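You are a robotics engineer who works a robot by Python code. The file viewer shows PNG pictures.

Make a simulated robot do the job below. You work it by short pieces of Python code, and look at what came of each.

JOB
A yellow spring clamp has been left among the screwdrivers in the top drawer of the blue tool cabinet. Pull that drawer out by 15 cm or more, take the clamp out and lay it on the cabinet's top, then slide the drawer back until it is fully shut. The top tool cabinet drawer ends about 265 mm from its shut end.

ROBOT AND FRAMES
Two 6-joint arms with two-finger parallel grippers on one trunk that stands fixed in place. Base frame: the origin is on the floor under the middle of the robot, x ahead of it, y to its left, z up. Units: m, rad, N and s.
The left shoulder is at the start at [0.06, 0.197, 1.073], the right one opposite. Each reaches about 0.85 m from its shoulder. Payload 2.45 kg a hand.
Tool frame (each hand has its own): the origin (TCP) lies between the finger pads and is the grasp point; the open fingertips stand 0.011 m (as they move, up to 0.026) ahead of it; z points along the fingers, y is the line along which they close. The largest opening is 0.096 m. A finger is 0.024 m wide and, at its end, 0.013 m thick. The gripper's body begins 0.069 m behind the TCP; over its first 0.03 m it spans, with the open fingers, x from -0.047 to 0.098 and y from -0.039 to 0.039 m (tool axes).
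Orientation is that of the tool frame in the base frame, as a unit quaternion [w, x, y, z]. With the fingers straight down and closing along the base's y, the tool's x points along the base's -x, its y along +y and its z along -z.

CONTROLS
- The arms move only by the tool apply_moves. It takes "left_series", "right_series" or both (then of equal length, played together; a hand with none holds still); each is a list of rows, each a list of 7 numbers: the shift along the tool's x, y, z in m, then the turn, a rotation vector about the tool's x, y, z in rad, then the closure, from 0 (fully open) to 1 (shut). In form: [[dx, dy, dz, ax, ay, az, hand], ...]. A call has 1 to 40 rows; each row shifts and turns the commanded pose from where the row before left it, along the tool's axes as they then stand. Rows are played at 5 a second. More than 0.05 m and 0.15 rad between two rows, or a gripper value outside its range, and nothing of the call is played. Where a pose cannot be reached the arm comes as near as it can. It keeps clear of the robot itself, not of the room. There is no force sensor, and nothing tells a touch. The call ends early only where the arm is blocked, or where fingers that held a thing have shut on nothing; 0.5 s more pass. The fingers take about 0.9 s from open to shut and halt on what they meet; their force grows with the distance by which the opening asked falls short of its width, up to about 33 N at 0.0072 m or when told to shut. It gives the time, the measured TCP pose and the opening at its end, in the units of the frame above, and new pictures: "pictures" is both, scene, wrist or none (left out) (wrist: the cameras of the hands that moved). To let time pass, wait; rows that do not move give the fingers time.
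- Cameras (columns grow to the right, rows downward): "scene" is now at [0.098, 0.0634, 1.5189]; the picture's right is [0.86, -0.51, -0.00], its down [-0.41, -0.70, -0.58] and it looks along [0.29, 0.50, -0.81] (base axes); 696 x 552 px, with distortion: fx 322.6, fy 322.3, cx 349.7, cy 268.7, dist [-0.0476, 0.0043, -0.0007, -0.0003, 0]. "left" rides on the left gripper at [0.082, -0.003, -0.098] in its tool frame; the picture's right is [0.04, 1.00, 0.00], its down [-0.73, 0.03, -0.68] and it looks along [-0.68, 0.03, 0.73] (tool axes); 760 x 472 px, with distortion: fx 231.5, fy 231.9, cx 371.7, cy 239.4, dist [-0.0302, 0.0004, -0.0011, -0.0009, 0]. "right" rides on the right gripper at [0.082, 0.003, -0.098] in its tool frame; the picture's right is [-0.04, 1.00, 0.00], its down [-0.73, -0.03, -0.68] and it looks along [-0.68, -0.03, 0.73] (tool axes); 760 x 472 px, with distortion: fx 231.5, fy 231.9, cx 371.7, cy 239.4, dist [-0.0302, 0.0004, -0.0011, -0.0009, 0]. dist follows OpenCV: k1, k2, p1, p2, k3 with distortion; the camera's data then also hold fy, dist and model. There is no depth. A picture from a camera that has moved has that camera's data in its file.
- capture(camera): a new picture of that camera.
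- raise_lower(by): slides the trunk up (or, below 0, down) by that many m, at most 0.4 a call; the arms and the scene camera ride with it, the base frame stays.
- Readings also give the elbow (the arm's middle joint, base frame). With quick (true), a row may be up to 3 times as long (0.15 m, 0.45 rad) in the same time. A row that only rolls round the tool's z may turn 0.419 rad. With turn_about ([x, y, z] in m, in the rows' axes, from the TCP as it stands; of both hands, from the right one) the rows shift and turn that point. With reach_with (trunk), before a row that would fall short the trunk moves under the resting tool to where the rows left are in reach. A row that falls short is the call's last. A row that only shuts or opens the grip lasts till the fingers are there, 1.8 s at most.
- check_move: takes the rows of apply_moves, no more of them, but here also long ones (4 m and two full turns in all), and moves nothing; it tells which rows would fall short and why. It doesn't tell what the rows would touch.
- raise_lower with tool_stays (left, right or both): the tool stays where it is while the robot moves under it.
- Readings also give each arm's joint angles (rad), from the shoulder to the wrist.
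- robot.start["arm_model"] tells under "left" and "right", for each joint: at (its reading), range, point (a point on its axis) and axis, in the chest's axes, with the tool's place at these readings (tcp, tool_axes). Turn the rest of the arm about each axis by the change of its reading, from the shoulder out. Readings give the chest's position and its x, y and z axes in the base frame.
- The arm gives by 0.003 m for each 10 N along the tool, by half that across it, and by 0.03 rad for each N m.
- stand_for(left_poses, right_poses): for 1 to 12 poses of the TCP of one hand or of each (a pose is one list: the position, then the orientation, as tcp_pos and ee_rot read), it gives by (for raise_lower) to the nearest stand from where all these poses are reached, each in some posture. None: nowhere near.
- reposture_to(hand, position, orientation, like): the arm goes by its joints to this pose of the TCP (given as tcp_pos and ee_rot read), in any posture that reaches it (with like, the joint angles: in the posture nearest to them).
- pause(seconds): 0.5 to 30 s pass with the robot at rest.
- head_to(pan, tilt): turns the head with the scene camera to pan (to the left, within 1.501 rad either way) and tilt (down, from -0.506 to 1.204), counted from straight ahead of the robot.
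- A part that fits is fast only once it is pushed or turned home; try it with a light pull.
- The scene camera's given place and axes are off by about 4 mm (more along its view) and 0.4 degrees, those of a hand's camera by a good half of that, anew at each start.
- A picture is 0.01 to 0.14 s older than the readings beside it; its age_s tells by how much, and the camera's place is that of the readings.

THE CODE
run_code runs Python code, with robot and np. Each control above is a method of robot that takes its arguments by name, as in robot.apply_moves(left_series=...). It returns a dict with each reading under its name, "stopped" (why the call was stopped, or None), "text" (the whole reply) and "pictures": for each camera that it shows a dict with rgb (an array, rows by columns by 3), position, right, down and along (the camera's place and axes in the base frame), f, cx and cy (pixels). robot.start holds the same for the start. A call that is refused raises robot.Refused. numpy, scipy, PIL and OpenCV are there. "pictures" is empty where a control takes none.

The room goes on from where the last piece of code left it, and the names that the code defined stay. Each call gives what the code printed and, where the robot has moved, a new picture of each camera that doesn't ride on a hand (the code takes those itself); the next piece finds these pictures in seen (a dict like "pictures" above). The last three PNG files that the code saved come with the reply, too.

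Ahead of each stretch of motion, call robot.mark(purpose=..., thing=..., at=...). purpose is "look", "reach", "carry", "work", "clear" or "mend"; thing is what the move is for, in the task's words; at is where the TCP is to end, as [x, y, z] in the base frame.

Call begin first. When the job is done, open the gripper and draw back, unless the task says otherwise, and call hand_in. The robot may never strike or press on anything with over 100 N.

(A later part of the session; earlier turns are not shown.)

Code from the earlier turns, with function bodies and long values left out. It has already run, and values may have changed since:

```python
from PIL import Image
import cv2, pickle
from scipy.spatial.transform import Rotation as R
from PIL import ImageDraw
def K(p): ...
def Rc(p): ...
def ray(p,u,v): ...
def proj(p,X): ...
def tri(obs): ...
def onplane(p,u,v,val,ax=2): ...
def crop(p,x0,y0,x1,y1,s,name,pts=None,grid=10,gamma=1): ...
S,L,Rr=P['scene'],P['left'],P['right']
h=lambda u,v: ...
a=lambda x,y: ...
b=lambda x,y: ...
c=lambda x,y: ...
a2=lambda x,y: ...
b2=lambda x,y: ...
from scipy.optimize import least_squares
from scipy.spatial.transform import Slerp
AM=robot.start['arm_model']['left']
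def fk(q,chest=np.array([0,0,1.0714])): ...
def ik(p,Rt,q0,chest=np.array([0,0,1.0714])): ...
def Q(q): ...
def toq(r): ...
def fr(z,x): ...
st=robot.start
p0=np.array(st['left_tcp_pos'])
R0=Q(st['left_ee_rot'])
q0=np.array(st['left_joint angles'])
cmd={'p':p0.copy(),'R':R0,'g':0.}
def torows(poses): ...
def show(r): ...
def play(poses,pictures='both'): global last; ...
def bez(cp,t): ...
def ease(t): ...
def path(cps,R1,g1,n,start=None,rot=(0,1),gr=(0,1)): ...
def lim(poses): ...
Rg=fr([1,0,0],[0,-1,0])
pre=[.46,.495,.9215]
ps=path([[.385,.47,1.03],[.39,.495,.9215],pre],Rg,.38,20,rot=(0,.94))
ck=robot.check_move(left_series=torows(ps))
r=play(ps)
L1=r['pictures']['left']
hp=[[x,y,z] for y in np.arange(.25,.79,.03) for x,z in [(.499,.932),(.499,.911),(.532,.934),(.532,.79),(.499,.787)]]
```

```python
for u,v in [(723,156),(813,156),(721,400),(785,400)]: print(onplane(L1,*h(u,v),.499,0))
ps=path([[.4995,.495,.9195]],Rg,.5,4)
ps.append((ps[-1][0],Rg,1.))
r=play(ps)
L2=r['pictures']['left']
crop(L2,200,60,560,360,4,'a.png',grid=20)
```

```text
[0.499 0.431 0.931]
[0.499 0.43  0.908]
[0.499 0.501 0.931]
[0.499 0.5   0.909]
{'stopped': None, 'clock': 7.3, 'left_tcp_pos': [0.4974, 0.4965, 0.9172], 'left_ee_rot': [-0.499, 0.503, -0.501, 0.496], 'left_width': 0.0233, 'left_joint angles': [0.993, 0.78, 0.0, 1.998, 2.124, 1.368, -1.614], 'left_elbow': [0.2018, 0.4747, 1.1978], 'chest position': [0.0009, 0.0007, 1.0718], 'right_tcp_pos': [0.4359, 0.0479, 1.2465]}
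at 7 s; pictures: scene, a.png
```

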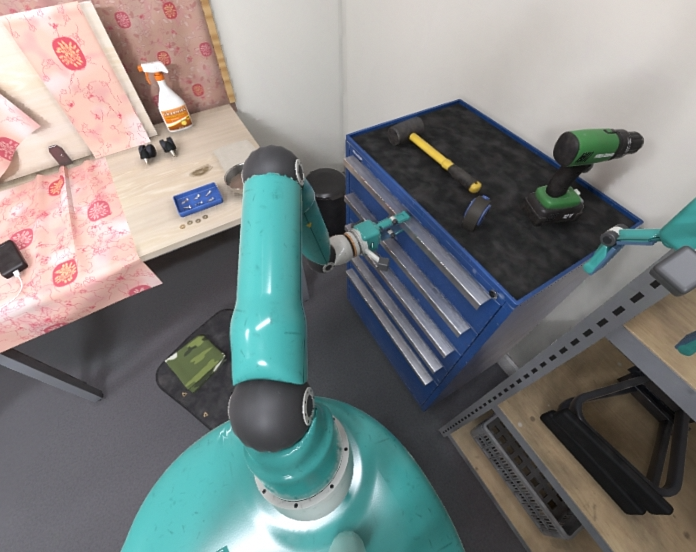

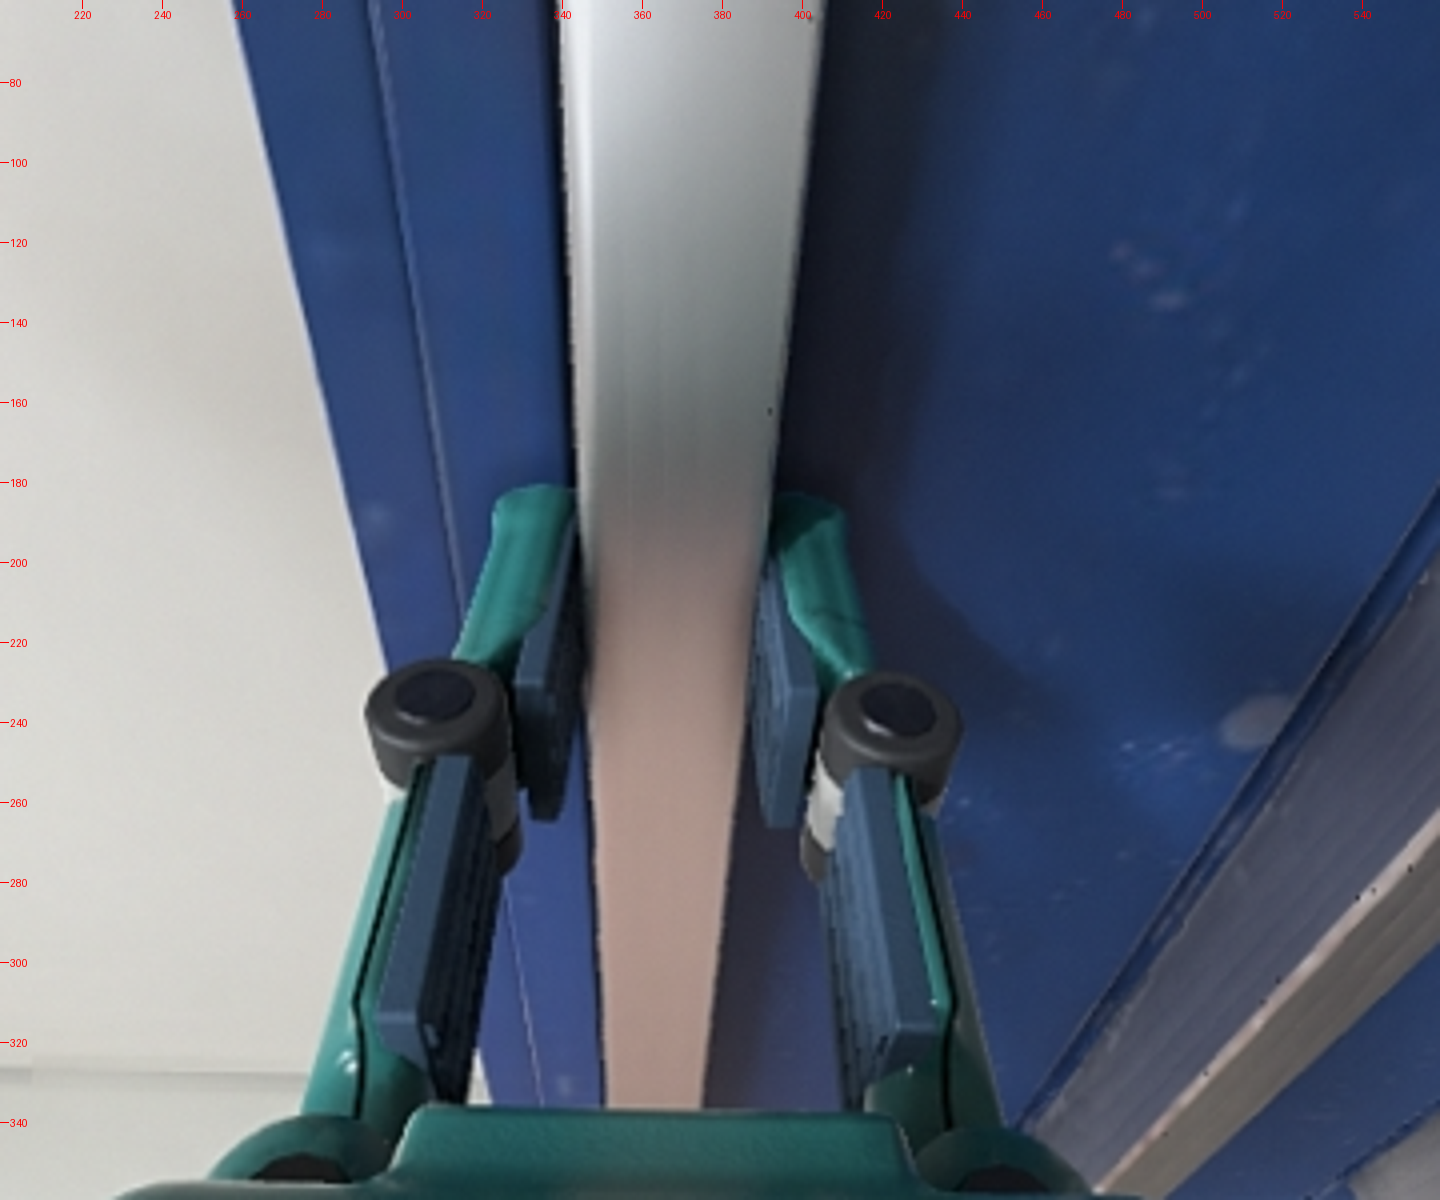

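```python
robot.mark(purpose='work',thing='pull the top drawer out',at=[.263,.495,.9185])
pa=cmd['p'].copy();pb=np.array([.263,.495,.9185]);n=15
ps=[(pa+(pb-pa)*(3*t*t-2*t**3),Rg,1.) for t in np.arange(1,n+1)/n]
r=play(ps)
L3=r['pictures']['left'];S3=r['pictures']['scene'];R3=robot.capture(camera='right')['pictures']['right']
crop(L3,0,0,760,472,2,'a.png',grid=40)
crop(S3,260,120,540,400,4,'b.png',grid=20)
crop(R3,380,0,760,260,4,'c.png',grid=20)
```

```text
{'stopped': None, 'clock': 10.6, 'left_tcp_pos': [0.2641, 0.4957, 0.9157], 'left_ee_rot': [-0.5, 0.5, -0.499, 0.5], 'left_width': 0.0233, 'left_joint angles': [1.628, 0.712, 0.0, 2.244, 1.515, 1.583, -1.737], 'left_elbow': [0.046, 0.5076, 1.2031], 'chest position': [0.0011, 0.0012, 1.072], 'right_tcp_pos': [0.4377, 0.0488, 1.2469]}
at 11 s; pictures: scene, a.png, b.png, c.png
```

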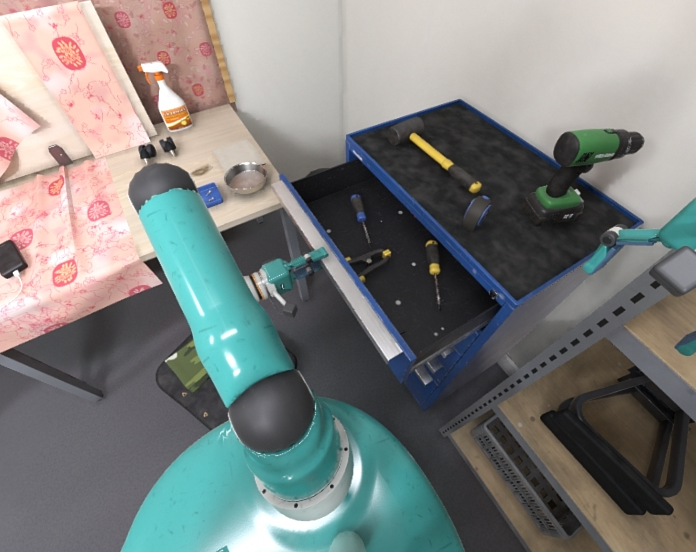

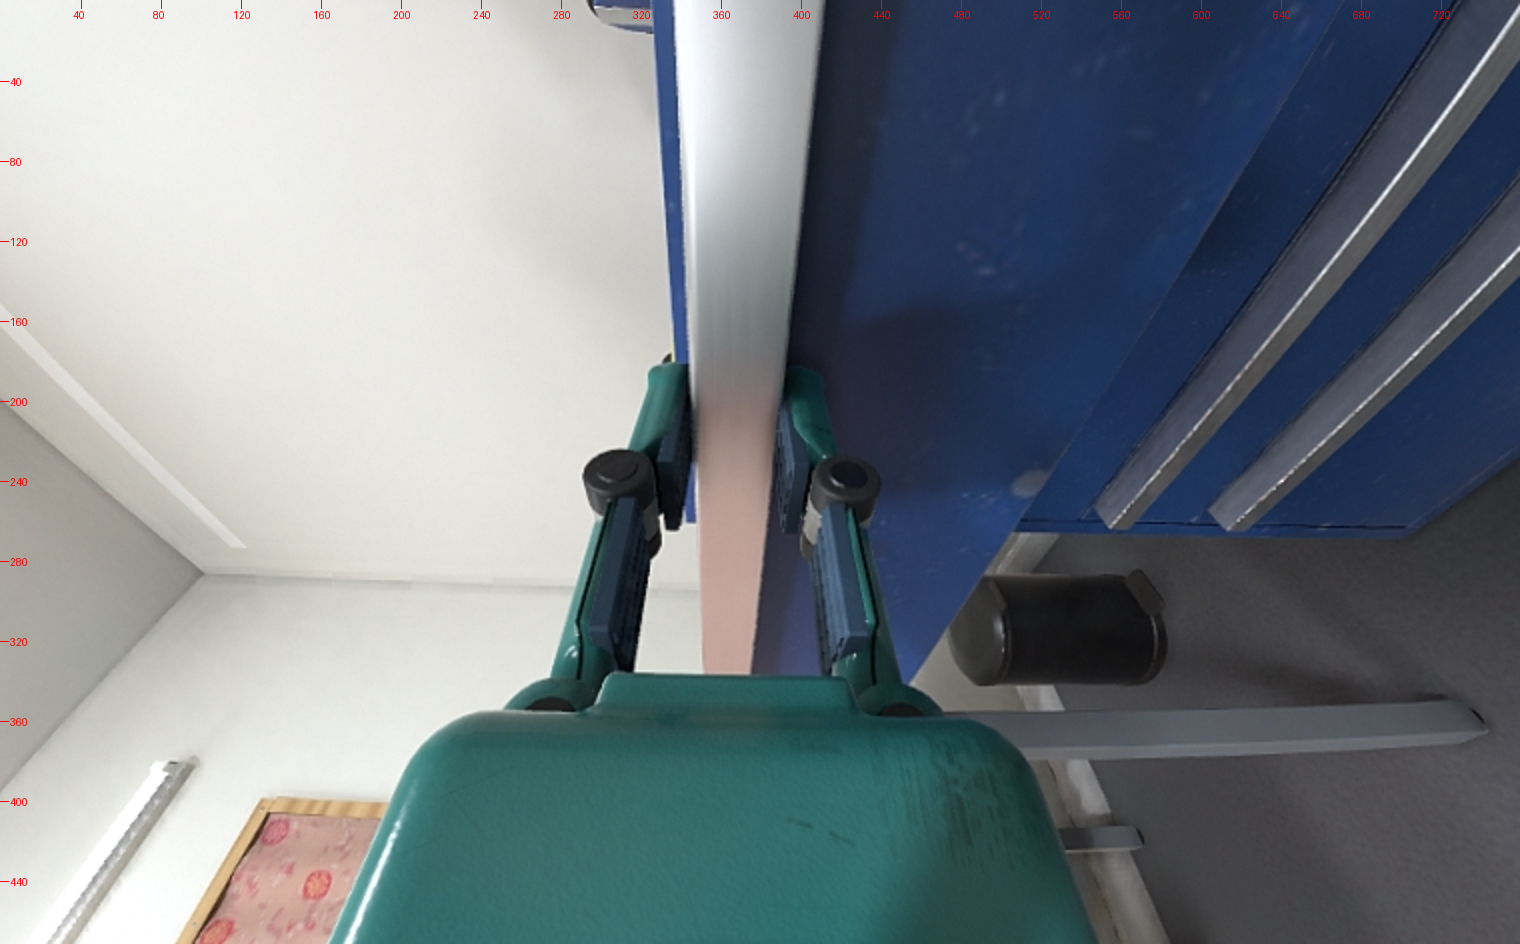

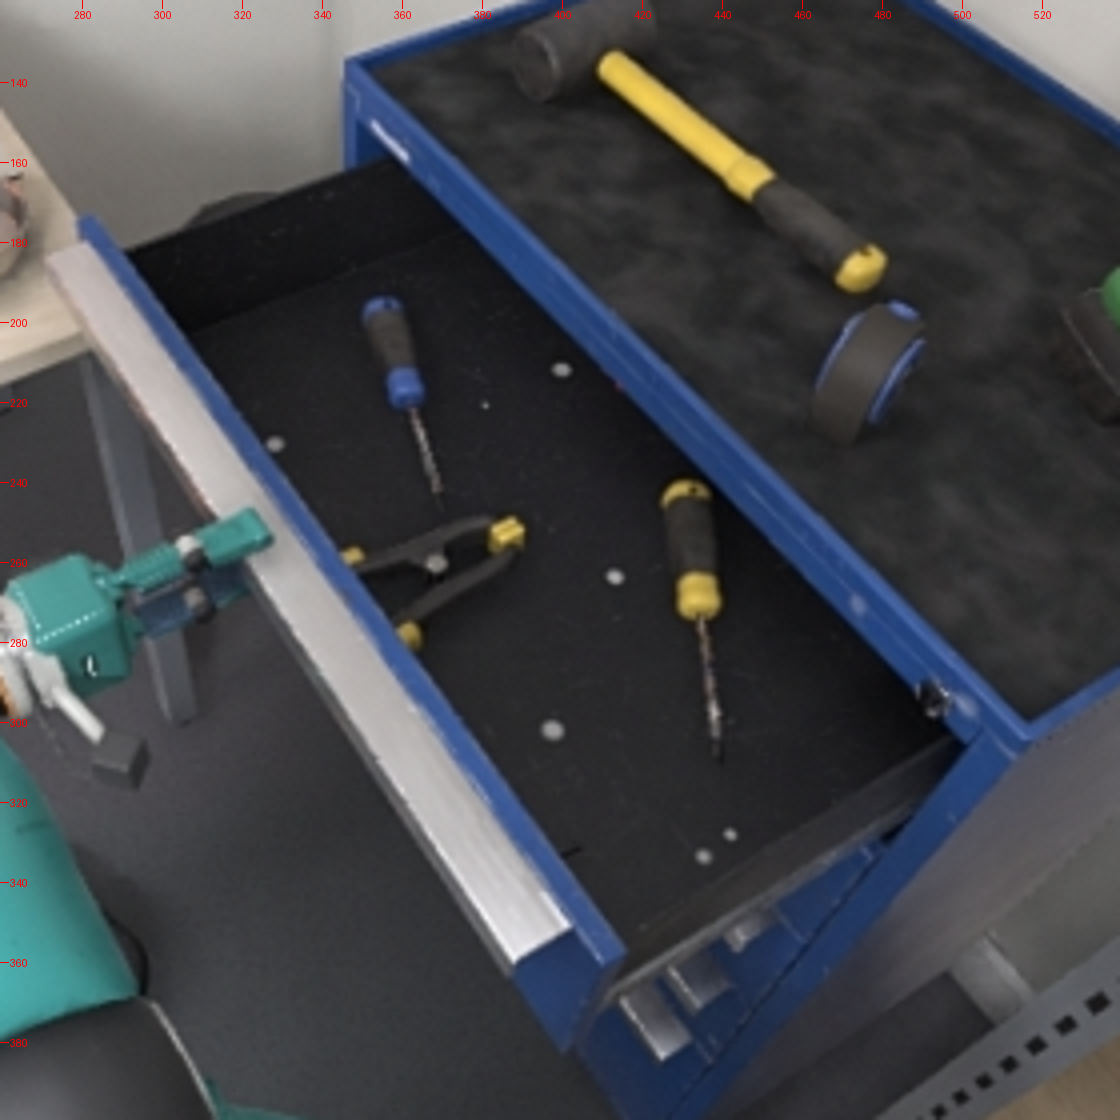

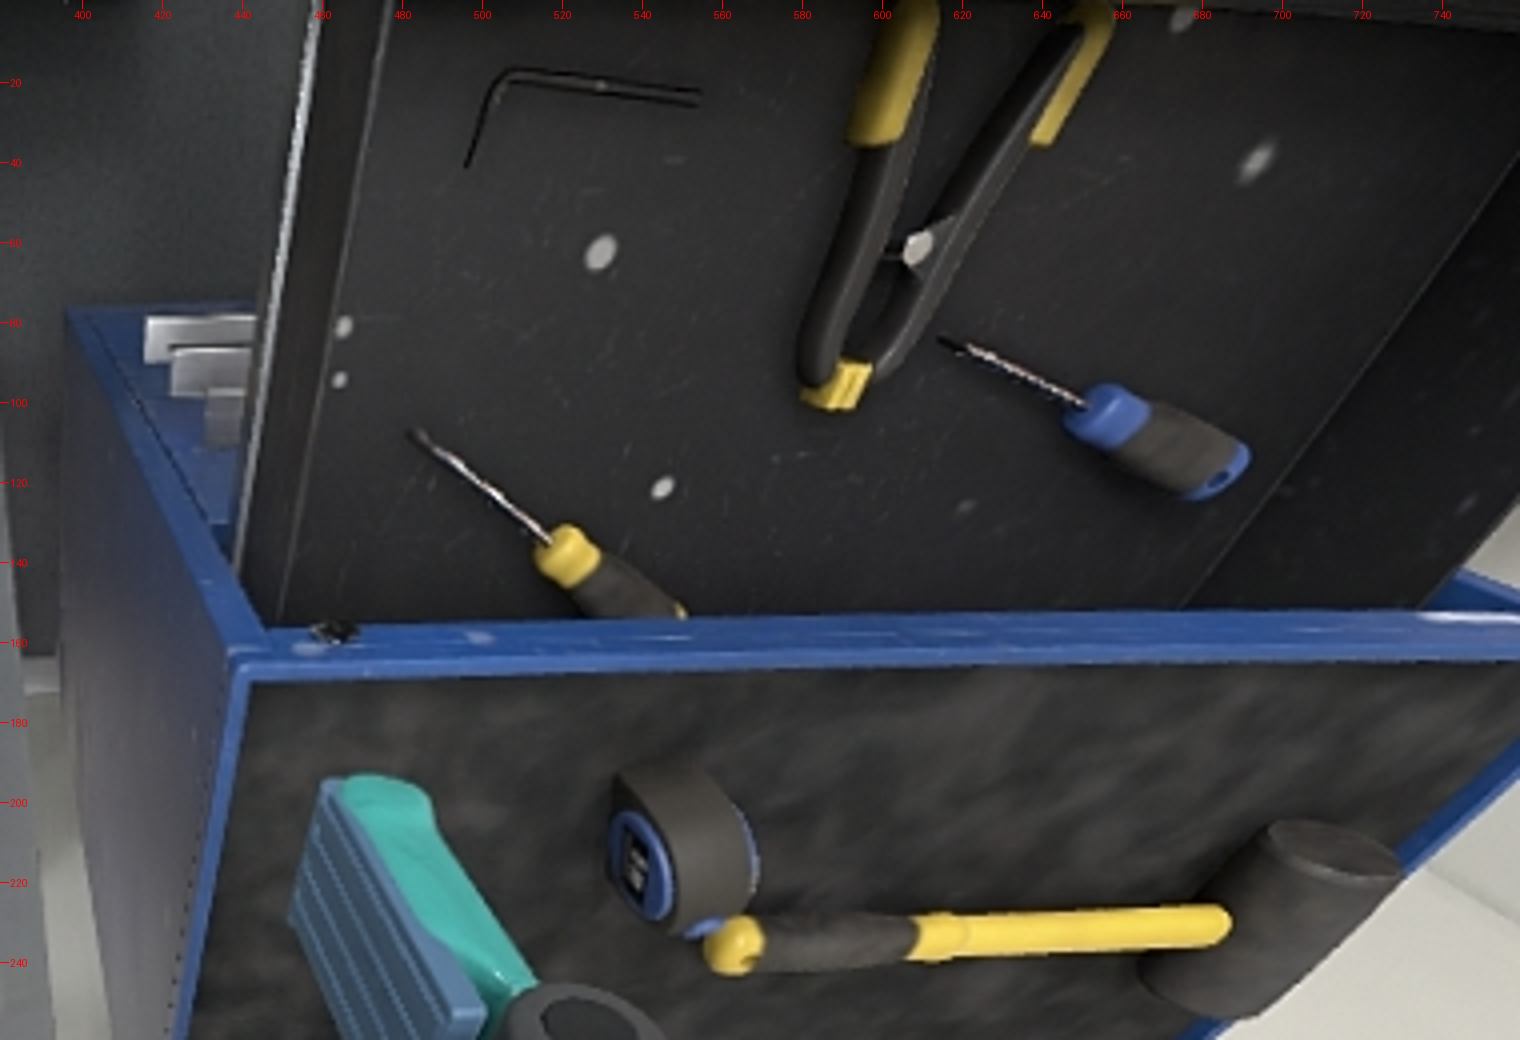

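```python
s3=lambda x,y:(260+x/4-.5,120+y/4-.5)
r3=lambda x,y:(380+x/4-.5,y/4-.5)
for k,(s_,r_) in {'spot1':((553,730),(600,252)),'spot2':((615,577),(662,487)),'spot3':((275,443),(1256,163)),'s4':((704,856),(344,326)),'s5':((730,834),(339,380)),
 'pivot':((436,564),(917,246)),'jaw':((507,529),(850,385)),'blue tip':((442,505),(938,340)),'blue neck':((412,407),(1085,405)),'yellow neck':((702,615),(550,541)),'grip L':((360,552),(1042,143)),'grip R':((416,627),(893,142)),
 'tape button':((903,310),(703,928)),'mallet end':((861,268),(735,945))}.items():
    print(k,tri([(S3,*s3(*s_)),(R3,*r3(*r_))]))
for k,s_ in {'handle':(515,963),'front outer':(605,962),'front inner':(625,950),'fl outer':(78,220),'fl inner':(94,214)}.items(): print(k,onplane(S3,*s3(*s_),.933))
crop(S3,330,230,410,300,14,'a.png',gamma=.6)
crop(R3,560,0,680,120,9,'b.png',gamma=.6)
def ortho(p,z,x0,x1,y0,y1,name,s=2000,gamma=.7,grid=.05):
    xs=np.arange(x1,x0,-1/s);ys=np.arange(y1,y0,-1/s);X,Y=np.meshgrid(xs,ys,indexing='ij')
    c=(np.c_[X.ravel(),Y.ravel(),np.full(X.size,z)]-p['position'])@Rc(p);x=c[:,0]/c[:,2];y=c[:,1]/c[:,2];r2=x*x+y*y;k1,k2,p1,p2,k3=p['dist'];f=1+k1*r2+k2*r2*r2
    u=p['f']*(x*f+2*p1*x*y+p2*(r2+2*x*x))+p['cx'];v=p['fy']*(y*f+p1*(r2+2*y*y)+2*p2*x*y)+p['cy']
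    im=cv2.remap(p['rgb'],u.reshape(X.shape).astype('f4'),v.reshape(X.shape).astype('f4'),cv2.INTER_CUBIC)
    im=Image.fromarray((255*(im/255.)**gamma).astype('u1'));d=ImageDraw.Draw(im,'RGBA')
    for x in np.arange(np.ceil(x0/grid)*grid,x1,grid): d.line([(0,(x1-x)*s),(im.width,(x1-x)*s)],fill=(255,0,0,70));d.text((2,(x1-x)*s),f'{x:.2f}',fill='red')
    for y in np.arange(np.ceil(y0/grid)*grid,y1,grid): d.line([((y1-y)*s,0),((y1-y)*s,im.height)],fill=(255,0,0,70));d.text(((y1-y)*s,2),f'{y:.2f}',fill='red')
    im.save(name)
ortho(S3,.962,.5,1.0,.14,.86,'c.png',s=1500)
```

```text
spot1 (array([0.409, 0.353, 0.802]), [0.002, 0.002])
spot2 (array([0.518, 0.431, 0.799]), [0.002, 0.002])
spot3 (array([0.373, 0.66 , 0.801]), [0.0017, 0.0017])
s4 (array([0.437, 0.235, 0.804]), [0.0019, 0.0019])
s5 (array([0.461, 0.239, 0.801]), [0.0021, 0.0021])
pivot (array([0.405, 0.488, 0.826]), [0.0015, 0.0015])
jaw (array([0.463, 0.488, 0.826]), [0.0019, 0.0019])
blue tip (array([0.448, 0.545, 0.801]), [0.0023, 0.0023])
blue neck (array([0.473, 0.628, 0.817]), [0.0003, 0.0003])
yellow neck (array([0.54 , 0.369, 0.815]), [0.0017, 0.0017])
grip L (array([0.367, 0.524, 0.825]), [0.001, 0.001])
grip R (array([0.367, 0.452, 0.827]), [0.0001, 0.0001])
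tape button (array([0.652, 0.391, 1.015]), [0.001, 0.001])
mallet end (array([0.707, 0.464, 0.969]), [0.0013, 0.0013])
handle [0.266 0.209 0.933]
front outer [0.303 0.188 0.933]
front inner [0.314 0.188 0.933]
fl outer [0.304 0.811 0.933]
fl inner [0.316 0.812 0.933]
at 11 s; pictures: a.png, b.png, c.png
```

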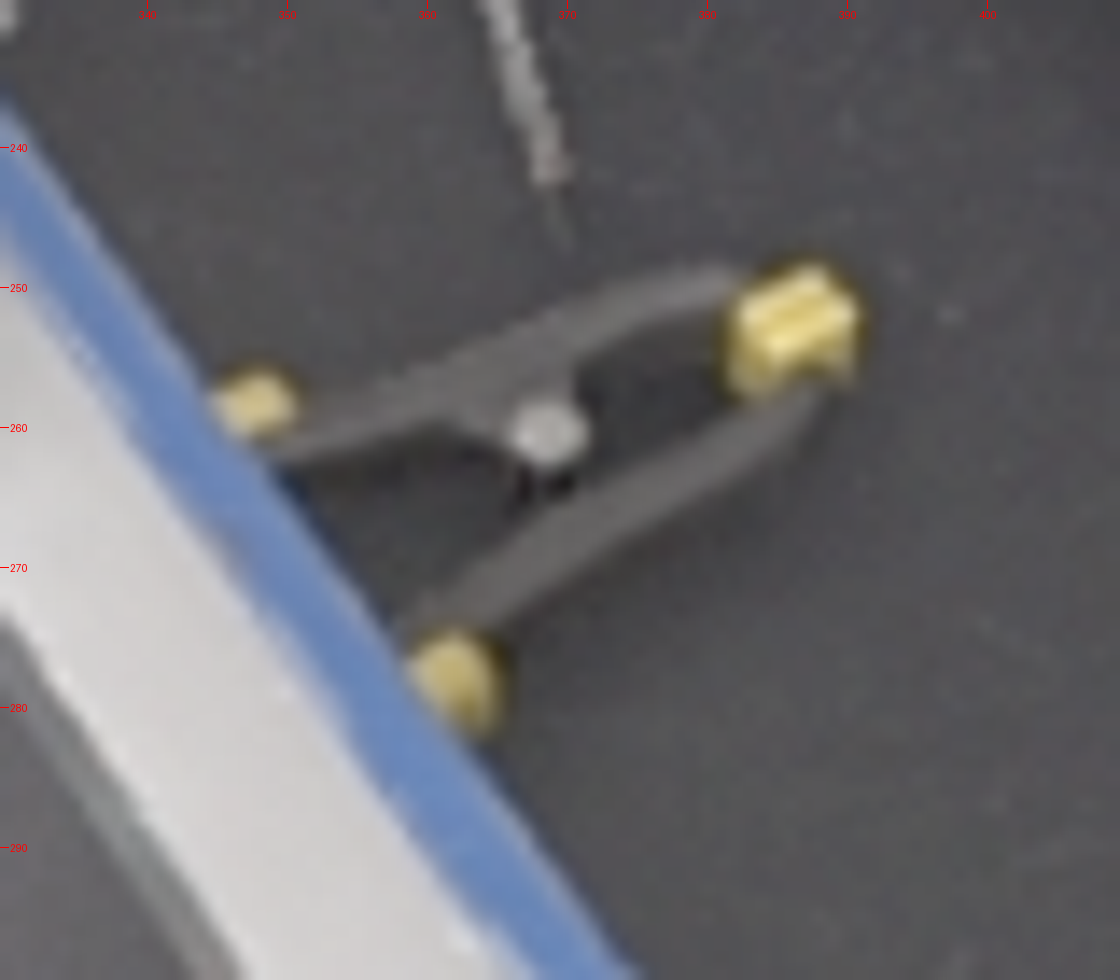

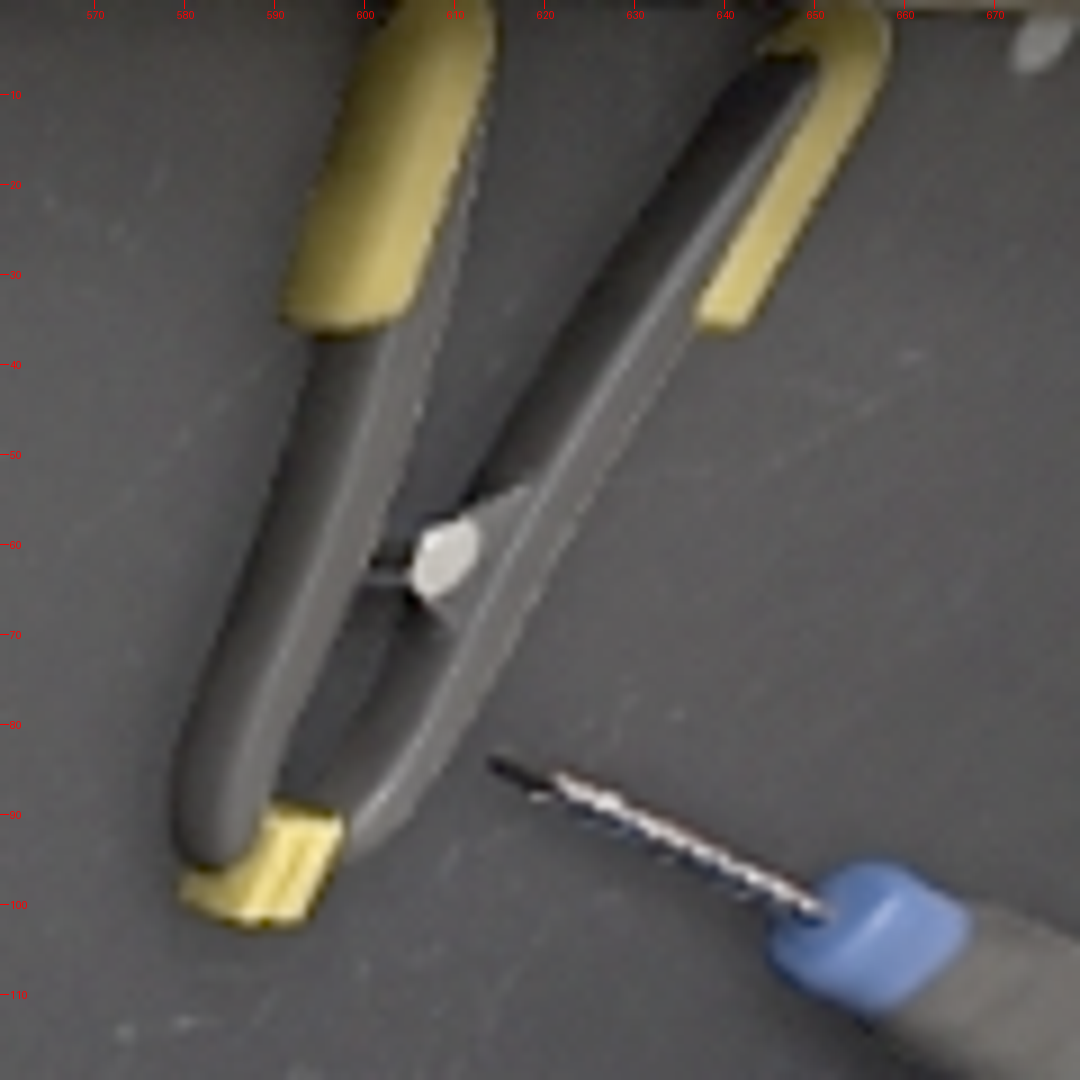

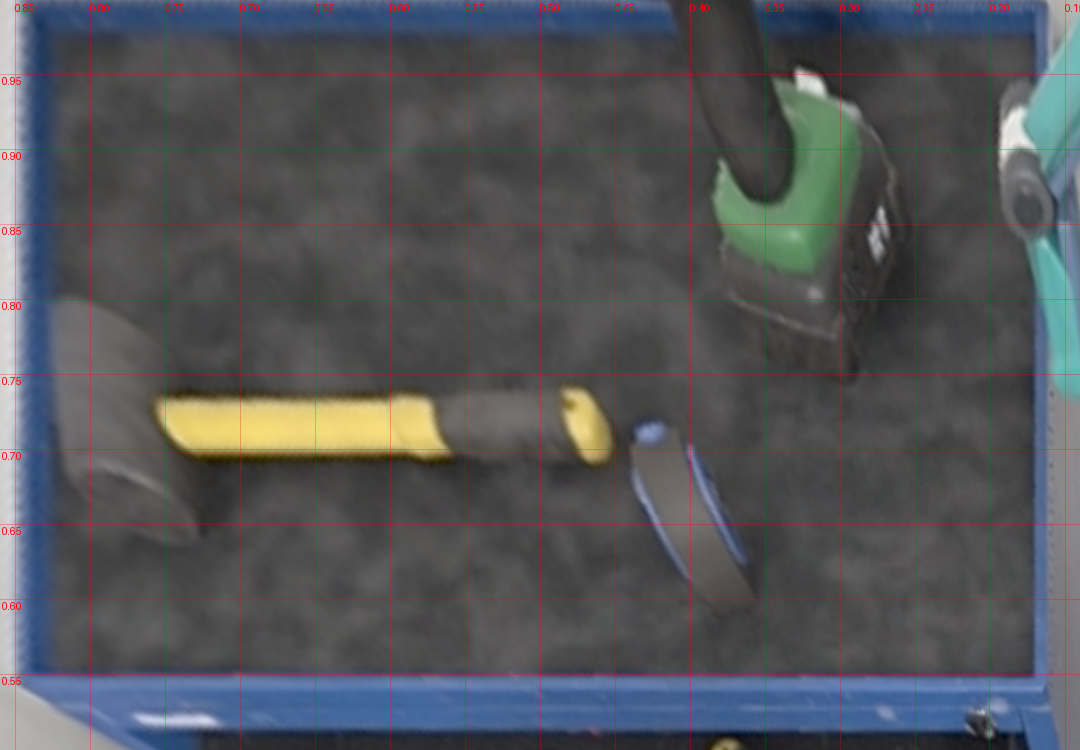

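```python
# fingertip place against opening, from the hand camera
def tip(p,tcp,quat,u,v):
    o,d=ray(p,u,v);Ri=Q(quat).inv();o=Ri.apply(o-np.array(tcp));d=Ri.apply(d);return o+d*(.012-o[0])/d[0]
print(tip(L,p0,[0,0,1,0],*h(548,390)),tip(L,p0,[0,0,1,0],*h(918,403)))
print(tip(L1,[0.4601, 0.4962, 0.9221],[0.499, -0.5, 0.501, -0.499],*h(627,368)),tip(L1,[0.4601, 0.4962, 0.9221],[0.499, -0.5, 0.501, -0.499],*h(843,377)))
def boxpts(x,y,z,s=.008):
    g=[np.linspace(a,b,max(2,int((b-a)/s)+1)) for a,b in (x,y,z)];return np.array(np.meshgrid(*g)).reshape(3,-1).T
def hand(g):
    w=.048*(1-g);tz=np.interp(w,[0,.012,.03,.048],[.026,.026,.022,.011])
    return {'fing':np.r_[boxpts((-.012,.012),(w,w+.014),(tz-.04,tz)),boxpts((-.012,.012),(-w-.014,-w),(tz-.04,tz))],
    'link':boxpts((-.018,.018),(-w-.026,w+.026),(-.069,tz-.04)),
    'body':boxpts((-.047,.04),(-.04,.04),(-.15,-.069)),'wrist':boxpts((-.045,.045),(-.04,.04),(-.26,-.15)),'cam':boxpts((.06,.108),(-.022,.022),(-.13,-.082))}
OB={'front':([.265,.184,.908],[.316,.812,.935]),'face':([.298,.184,.79],[.317,.812,.935]),'cab':([.532,.16,.935],[.985,.83,.974])}
def clear(pose,OB=OB):
    p,Rm,g=pose;out={}
    H={k:Rm.apply(v)+p for k,v in hand(g).items()}
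    for n,(lo,hi) in OB.items():
        out[n]=min((round(float(np.linalg.norm(np.maximum(np.maximum(lo-X,X-np.array(hi)),0),axis=1).min()),3),k) for k,X in H.items())
    return out
def sim(poses,OB=OB,q=None):
    q=np.array(last['left_joint angles']) if q is None else q
    for po in poses:
        q,e=ik(po[0],po[1],q);print(po[0],round(po[2],2),q,round(e,3),clear(po,OB))
    return q
th=np.radians(16)
Rk=fr([-np.sin(th),0,-np.cos(th)],[-1,0,0])
ps=[(cmd['p'],Rg,.55)]
ps+=path([[.245,.495,.9185],[.226,.495,.9185],[.222,.495,.928]],Rg,.5,3,start=ps[-1])
hov=np.array([.418,.488,.945])
ps+=path([[.205,.495,1.03],[.38,.49,1.09],hov],Rk,.2,22,start=ps[-1],rot=(0.0,.97))
print(lim(ps));q=sim(ps)
q=sim(path([[.414,.488,.829]],Rk,.2,5,start=ps[-1]),q=q)
for yaw in [-80,-90,-100,-110,-120]:
  for P_ in [[.615,.53,.99],[.61,.515,.99],[.61,.515,1.03]]:
    qq,e=ik(np.array(P_),R.from_euler('z',yaw,degrees=True)*Rk,q);print(yaw,P_,qq,round(e,4))
```

```text
[ 0.012 -0.053  0.009] [0.012 0.047 0.009]
[ 0.012 -0.037  0.028] [0.012 0.029 0.027]
(26, np.float64(0.017852779684092344), np.float64(0.13230549777575862))
[0.263 0.495 0.918] 0.55 [ 1.625  0.711  0.     2.244  1.517  1.58  -1.734] 0.0 {'front': (0.005, 'fing'), 'face': (0.011, 'fing'), 'cab': (0.245, 'fing')}
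[0.25  0.495 0.919] 0.54 [ 1.664  0.711 -0.     2.24   1.479  1.588 -1.731] 0.0 {'front': (0.006, 'fing'), 'face': (0.024, 'fing'), 'cab': (0.258, 'fing')}
[0.232 0.495 0.921] 0.51 [ 1.717  0.706  0.     2.236  1.428  1.599 -1.723] 0.0 {'front': (0.013, 'fing'), 'face': (0.042, 'fing'), 'cab': (0.276, 'fing')}
[0.222 0.495 0.928] 0.5 [ 1.748  0.684  0.     2.242  1.397  1.608 -1.709] 0.0 {'front': (0.02, 'fing'), 'face': (0.053, 'fing'), 'cab': (0.287, 'fing')}
[0.221 0.495 0.936] 0.49 [ 1.749  0.632 -0.     2.238  1.365  1.577 -1.683] 0.0 {'front': (0.021, 'fing'), 'face': (0.054, 'fing'), 'cab': (0.286, 'fing')}
[0.221 0.495 0.945] 0.48 [ 1.745  0.569  0.     2.232  1.327  1.541 -1.649] 0.0 {'front': (0.022, 'fing'), 'face': (0.055, 'fing'), 'cab': (0.284, 'fing')}
[0.222 0.495 0.956] 0.47 [ 1.733  0.497  0.     2.222  1.285  1.502 -1.606] 0.0 {'front': (0.022, 'fing'), 'face': (0.055, 'fing'), 'cab': (0.281, 'fing')}
[0.225 0.495 0.968] 0.46 [ 1.71   0.421 -0.     2.207  1.237  1.46  -1.555] 0.0 {'front': (0.02, 'fing'), 'face': (0.053, 'fing'), 'cab': (0.277, 'fing')}
[0.231 0.495 0.981] 0.45 [ 1.675  0.343  0.     2.185  1.185  1.415 -1.494] 0.0 {'front': (0.019, 'fing'), 'face': (0.051, 'fing'), 'cab': (0.27, 'fing')}
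[0.239 0.494 0.993] 0.43 [ 1.625  0.269 -0.     2.155  1.126  1.367 -1.424] 0.0 {'front': (0.019, 'fing'), 'face': (0.048, 'fing'), 'cab': (0.262, 'fing')}
[0.25  0.494 1.004] 0.42 [ 1.56   0.204  0.     2.117  1.057  1.315 -1.344] 0.0 {'front': (0.025, 'fing'), 'face': (0.045, 'fing'), 'cab': (0.252, 'fing')}
[0.262 0.493 1.014] 0.4 [ 1.479  0.151  0.     2.07   0.975  1.261 -1.252] 0.0 {'front': (0.03, 'fing'), 'face': (0.044, 'fing'), 'cab': (0.24, 'fing')}
[0.277 0.493 1.022] 0.38 [ 1.385  0.115  0.     2.015  0.877  1.208 -1.149] 0.0 {'front': (0.037, 'fing'), 'face': (0.045, 'fing'), 'cab': (0.227, 'fing')}
[0.293 0.492 1.028] 0.37 [ 1.281  0.097 -0.     1.953  0.76   1.162 -1.036] 0.0 {'front': (0.044, 'fing'), 'face': (0.047, 'fing'), 'cab': (0.213, 'fing')}
[0.31  0.492 1.031] 0.35 [ 1.172  0.098  0.     1.885  0.627  1.127 -0.916] 0.0 {'front': (0.049, 'fing'), 'face': (0.049, 'fing'), 'cab': (0.197, 'fing')}
[0.327 0.491 1.031] 0.33 [ 1.063  0.118 -0.     1.814  0.484  1.109 -0.796] 0.0 {'front': (0.052, 'fing'), 'face': (0.052, 'fing'), 'cab': (0.181, 'fing')}
[0.344 0.491 1.028] 0.32 [ 0.959  0.154 -0.     1.743  0.338  1.107 -0.684] 0.0 {'front': (0.052, 'fing'), 'face': (0.052, 'fing'), 'cab': (0.165, 'fing')}
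[0.36  0.49  1.023] 0.3 [ 0.866  0.201 -0.     1.676  0.197  1.121 -0.588] 0.0 {'front': (0.054, 'fing'), 'face': (0.054, 'fing'), 'cab': (0.15, 'fing')}
[0.374 0.49  1.015] 0.28 [ 0.785  0.256 -0.     1.614  0.067  1.143 -0.511] 0.0 {'front': (0.057, 'fing'), 'face': (0.057, 'fing'), 'cab': (0.136, 'fing')}
[0.385 0.489 1.005] 0.27 [ 0.717  0.313  0.     1.56  -0.051  1.17  -0.451] 0.0 {'front': (0.061, 'fing'), 'face': (0.06, 'fing'), 'cab': (0.124, 'fing')}
[0.395 0.489 0.994] 0.25 [ 0.66   0.37  -0.     1.516 -0.157  1.198 -0.407] 0.0 {'front': (0.066, 'fing'), 'face': (0.065, 'fing'), 'cab': (0.117, 'fing')}
[0.403 0.489 0.983] 0.24 [ 0.613  0.425  0.     1.481 -0.251  1.224 -0.374] 0.0 {'front': (0.07, 'fing'), 'face': (0.069, 'fing'), 'cab': (0.102, 'body')}
[0.409 0.488 0.972] 0.23 [ 0.576  0.474 -0.     1.454 -0.334  1.247 -0.349] 0.0 {'front': (0.075, 'fing'), 'face': (0.074, 'fing'), 'cab': (0.085, 'body')}
[0.413 0.488 0.961] 0.22 [ 0.545  0.518  0.     1.434 -0.405  1.267 -0.33 ] 0.0 {'front': (0.08, 'fing'), 'face': (0.079, 'fing'), 'cab': (0.071, 'body')}
[0.416 0.488 0.953] 0.21 [ 0.525  0.554  0.     1.421 -0.458  1.279 -0.316] 0.0 {'front': (0.084, 'fing'), 'face': (0.083, 'fing'), 'cab': (0.061, 'body')}
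[0.418 0.488 0.945] 0.2 [ 0.527  0.57   0.     1.419 -0.46   1.266 -0.312] 0.0 {'front': (0.086, 'fing'), 'face': (0.085, 'fing'), 'cab': (0.055, 'body')}
[0.417 0.488 0.927] 0.2 [ 0.538  0.594 -0.     1.437 -0.468  1.224 -0.302] 0.0 {'front': (0.085, 'fing'), 'face': (0.084, 'fing'), 'cab': (0.05, 'body')}
[0.416 0.488 0.901] 0.2 [ 0.555  0.633 -0.     1.457 -0.482  1.165 -0.287] 0.0 {'front': (0.077, 'cam'), 'face': (0.077, 'cam'), 'cab': (0.044, 'body')}
[0.416 0.488 0.873] 0.2 [ 0.573  0.68   0.     1.47  -0.498  1.104 -0.27 ] 0.0 {'front': (0.05, 'cam'), 'face': (0.049, 'cam'), 'cab': (0.037, 'body')}
[0.415 0.488 0.847] 0.2 [ 0.589  0.727  0.     1.474 -0.514  1.053 -0.255] 0.0 {'front': (0.027, 'cam'), 'face': (0.026, 'cam'), 'cab': (0.031, 'body')}
[0.414 0.488 0.829] 0.2 [ 0.599  0.761 -0.     1.472 -0.526  1.021 -0.245] 0.0 {'front': (0.017, 'cam'), 'face': (0.016, 'cam'), 'cab': (0.029, 'wrist')}
-80 [0.615, 0.53, 0.99] [ 0.357  1.122 -0.     0.229 -0.602  1.564 -1.819] 0.0142
-80 [0.61, 0.515, 0.99] [ 0.338  1.125  0.     0.229 -0.605  1.589 -1.802] 0.0056
-80 [0.61, 0.515, 1.03] [ 0.316  1.067 -0.     0.229 -0.612  1.634 -1.817] 0.0132
-90 [0.615, 0.53, 0.99] [ 0.362  1.118 -0.     0.229 -0.584  1.535 -1.993] 0.0063
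-90 [0.61, 0.515, 0.99] [ 0.343  1.032  0.     0.422 -0.591  1.469 -1.918] 0.0
-90 [0.61, 0.515, 1.03] [ 0.32   1.062 -0.     0.229 -0.594  1.606 -1.991] 0.0054
-100 [0.615, 0.53, 0.99] [ 0.37   1.059 -0.     0.346 -0.56   1.452 -2.138] 0.0
-100 [0.61, 0.515, 0.99] [ 0.351  0.934  0.     0.621 -0.58   1.335 -2.039] 0.0
-100 [0.61, 0.515, 1.03] [ 0.328  0.979 -0.     0.396 -0.57   1.5   -2.119] 0.0
-110 [0.615, 0.53, 0.99] [ 0.381  0.951 -0.     0.567 -0.54   1.312 -2.261] 0.0
-110 [0.61, 0.515, 0.99] [ 0.361  0.876  0.     0.736 -0.56   1.242 -2.192] 0.0
-110 [0.61, 0.515, 1.03] [ 0.338  0.884 -0.     0.587 -0.546  1.373 -2.248] 0.0
-120 [0.615, 0.53, 0.99] [ 0.394  0.896  0.     0.672 -0.509  1.227 -2.424] 0.0
-120 [0.61, 0.515, 0.99] [ 0.374  0.833  0.     0.813 -0.53   1.169 -2.364] 0.0
-120 [0.61, 0.515, 1.03] [ 0.351  0.83  -0.     0.689 -0.514  1.291 -2.411] 0.0
at 11 s; pictures: none, as the robot has not moved
```

```python
ps=[(cmd['p'],Rg,.55)]
ps+=path([[.245,.495,.9185],[.226,.495,.9185],[.222,.495,.928]],Rg,.5,3,start=ps[-1])
hov=np.array([.415,.488,.905])
ps+=path([[.205,.495,1.04],[.415,.488,1.11],hov],Rk,.2,22,start=ps[-1],rot=(0.0,.88))
print(lim(ps),min(min(v[0] for v in clear(po).values()) for po in ps[3:]))
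ck=robot.check_move(left_series=torows(ps));print(ck['text'])
if 'every row is in reach' in ck['text'] and min(min(v[0] for v in clear(po).values()) for po in ps[3:])>.012:
    robot.mark(purpose='reach',thing='yellow spring clamp',at=[.414,.488,.829])
    r=play(ps)
    L4=r['pictures']['left'];S4=r['pictures']['scene'];R4=robot.capture(camera='right')['pictures']['right']
    crop(L4,0,0,760,472,2,'a.png',grid=40,gamma=.8)
    ortho(L4,.824,.28,.52,.37,.61,'b.png',s=4000,grid=.02)
    crop(R4,380,0,760,260,4,'c.png',grid=20)
```

```text
(26, np.float64(0.019630966244661353), np.float64(0.14583674186646123)) 0.018
every row is in reach
{'stopped': None, 'clock': 16.8, 'left_tcp_pos': [0.4149, 0.4882, 0.9047], 'left_ee_rot': [-0.139, 0.001, 0.99, 0.002], 'left_width': 0.0774, 'left_joint angles': [0.553, 0.616, 0.0, 1.468, -0.485, 1.169, -0.286], 'left_elbow': [0.2506, 0.3939, 1.2707], 'chest position': [0.0006, -0.0002, 1.0717], 'right_tcp_pos': [0.4367, 0.0476, 1.2466]}
at 17 s; pictures: scene, a.png, b.png, c.png
```

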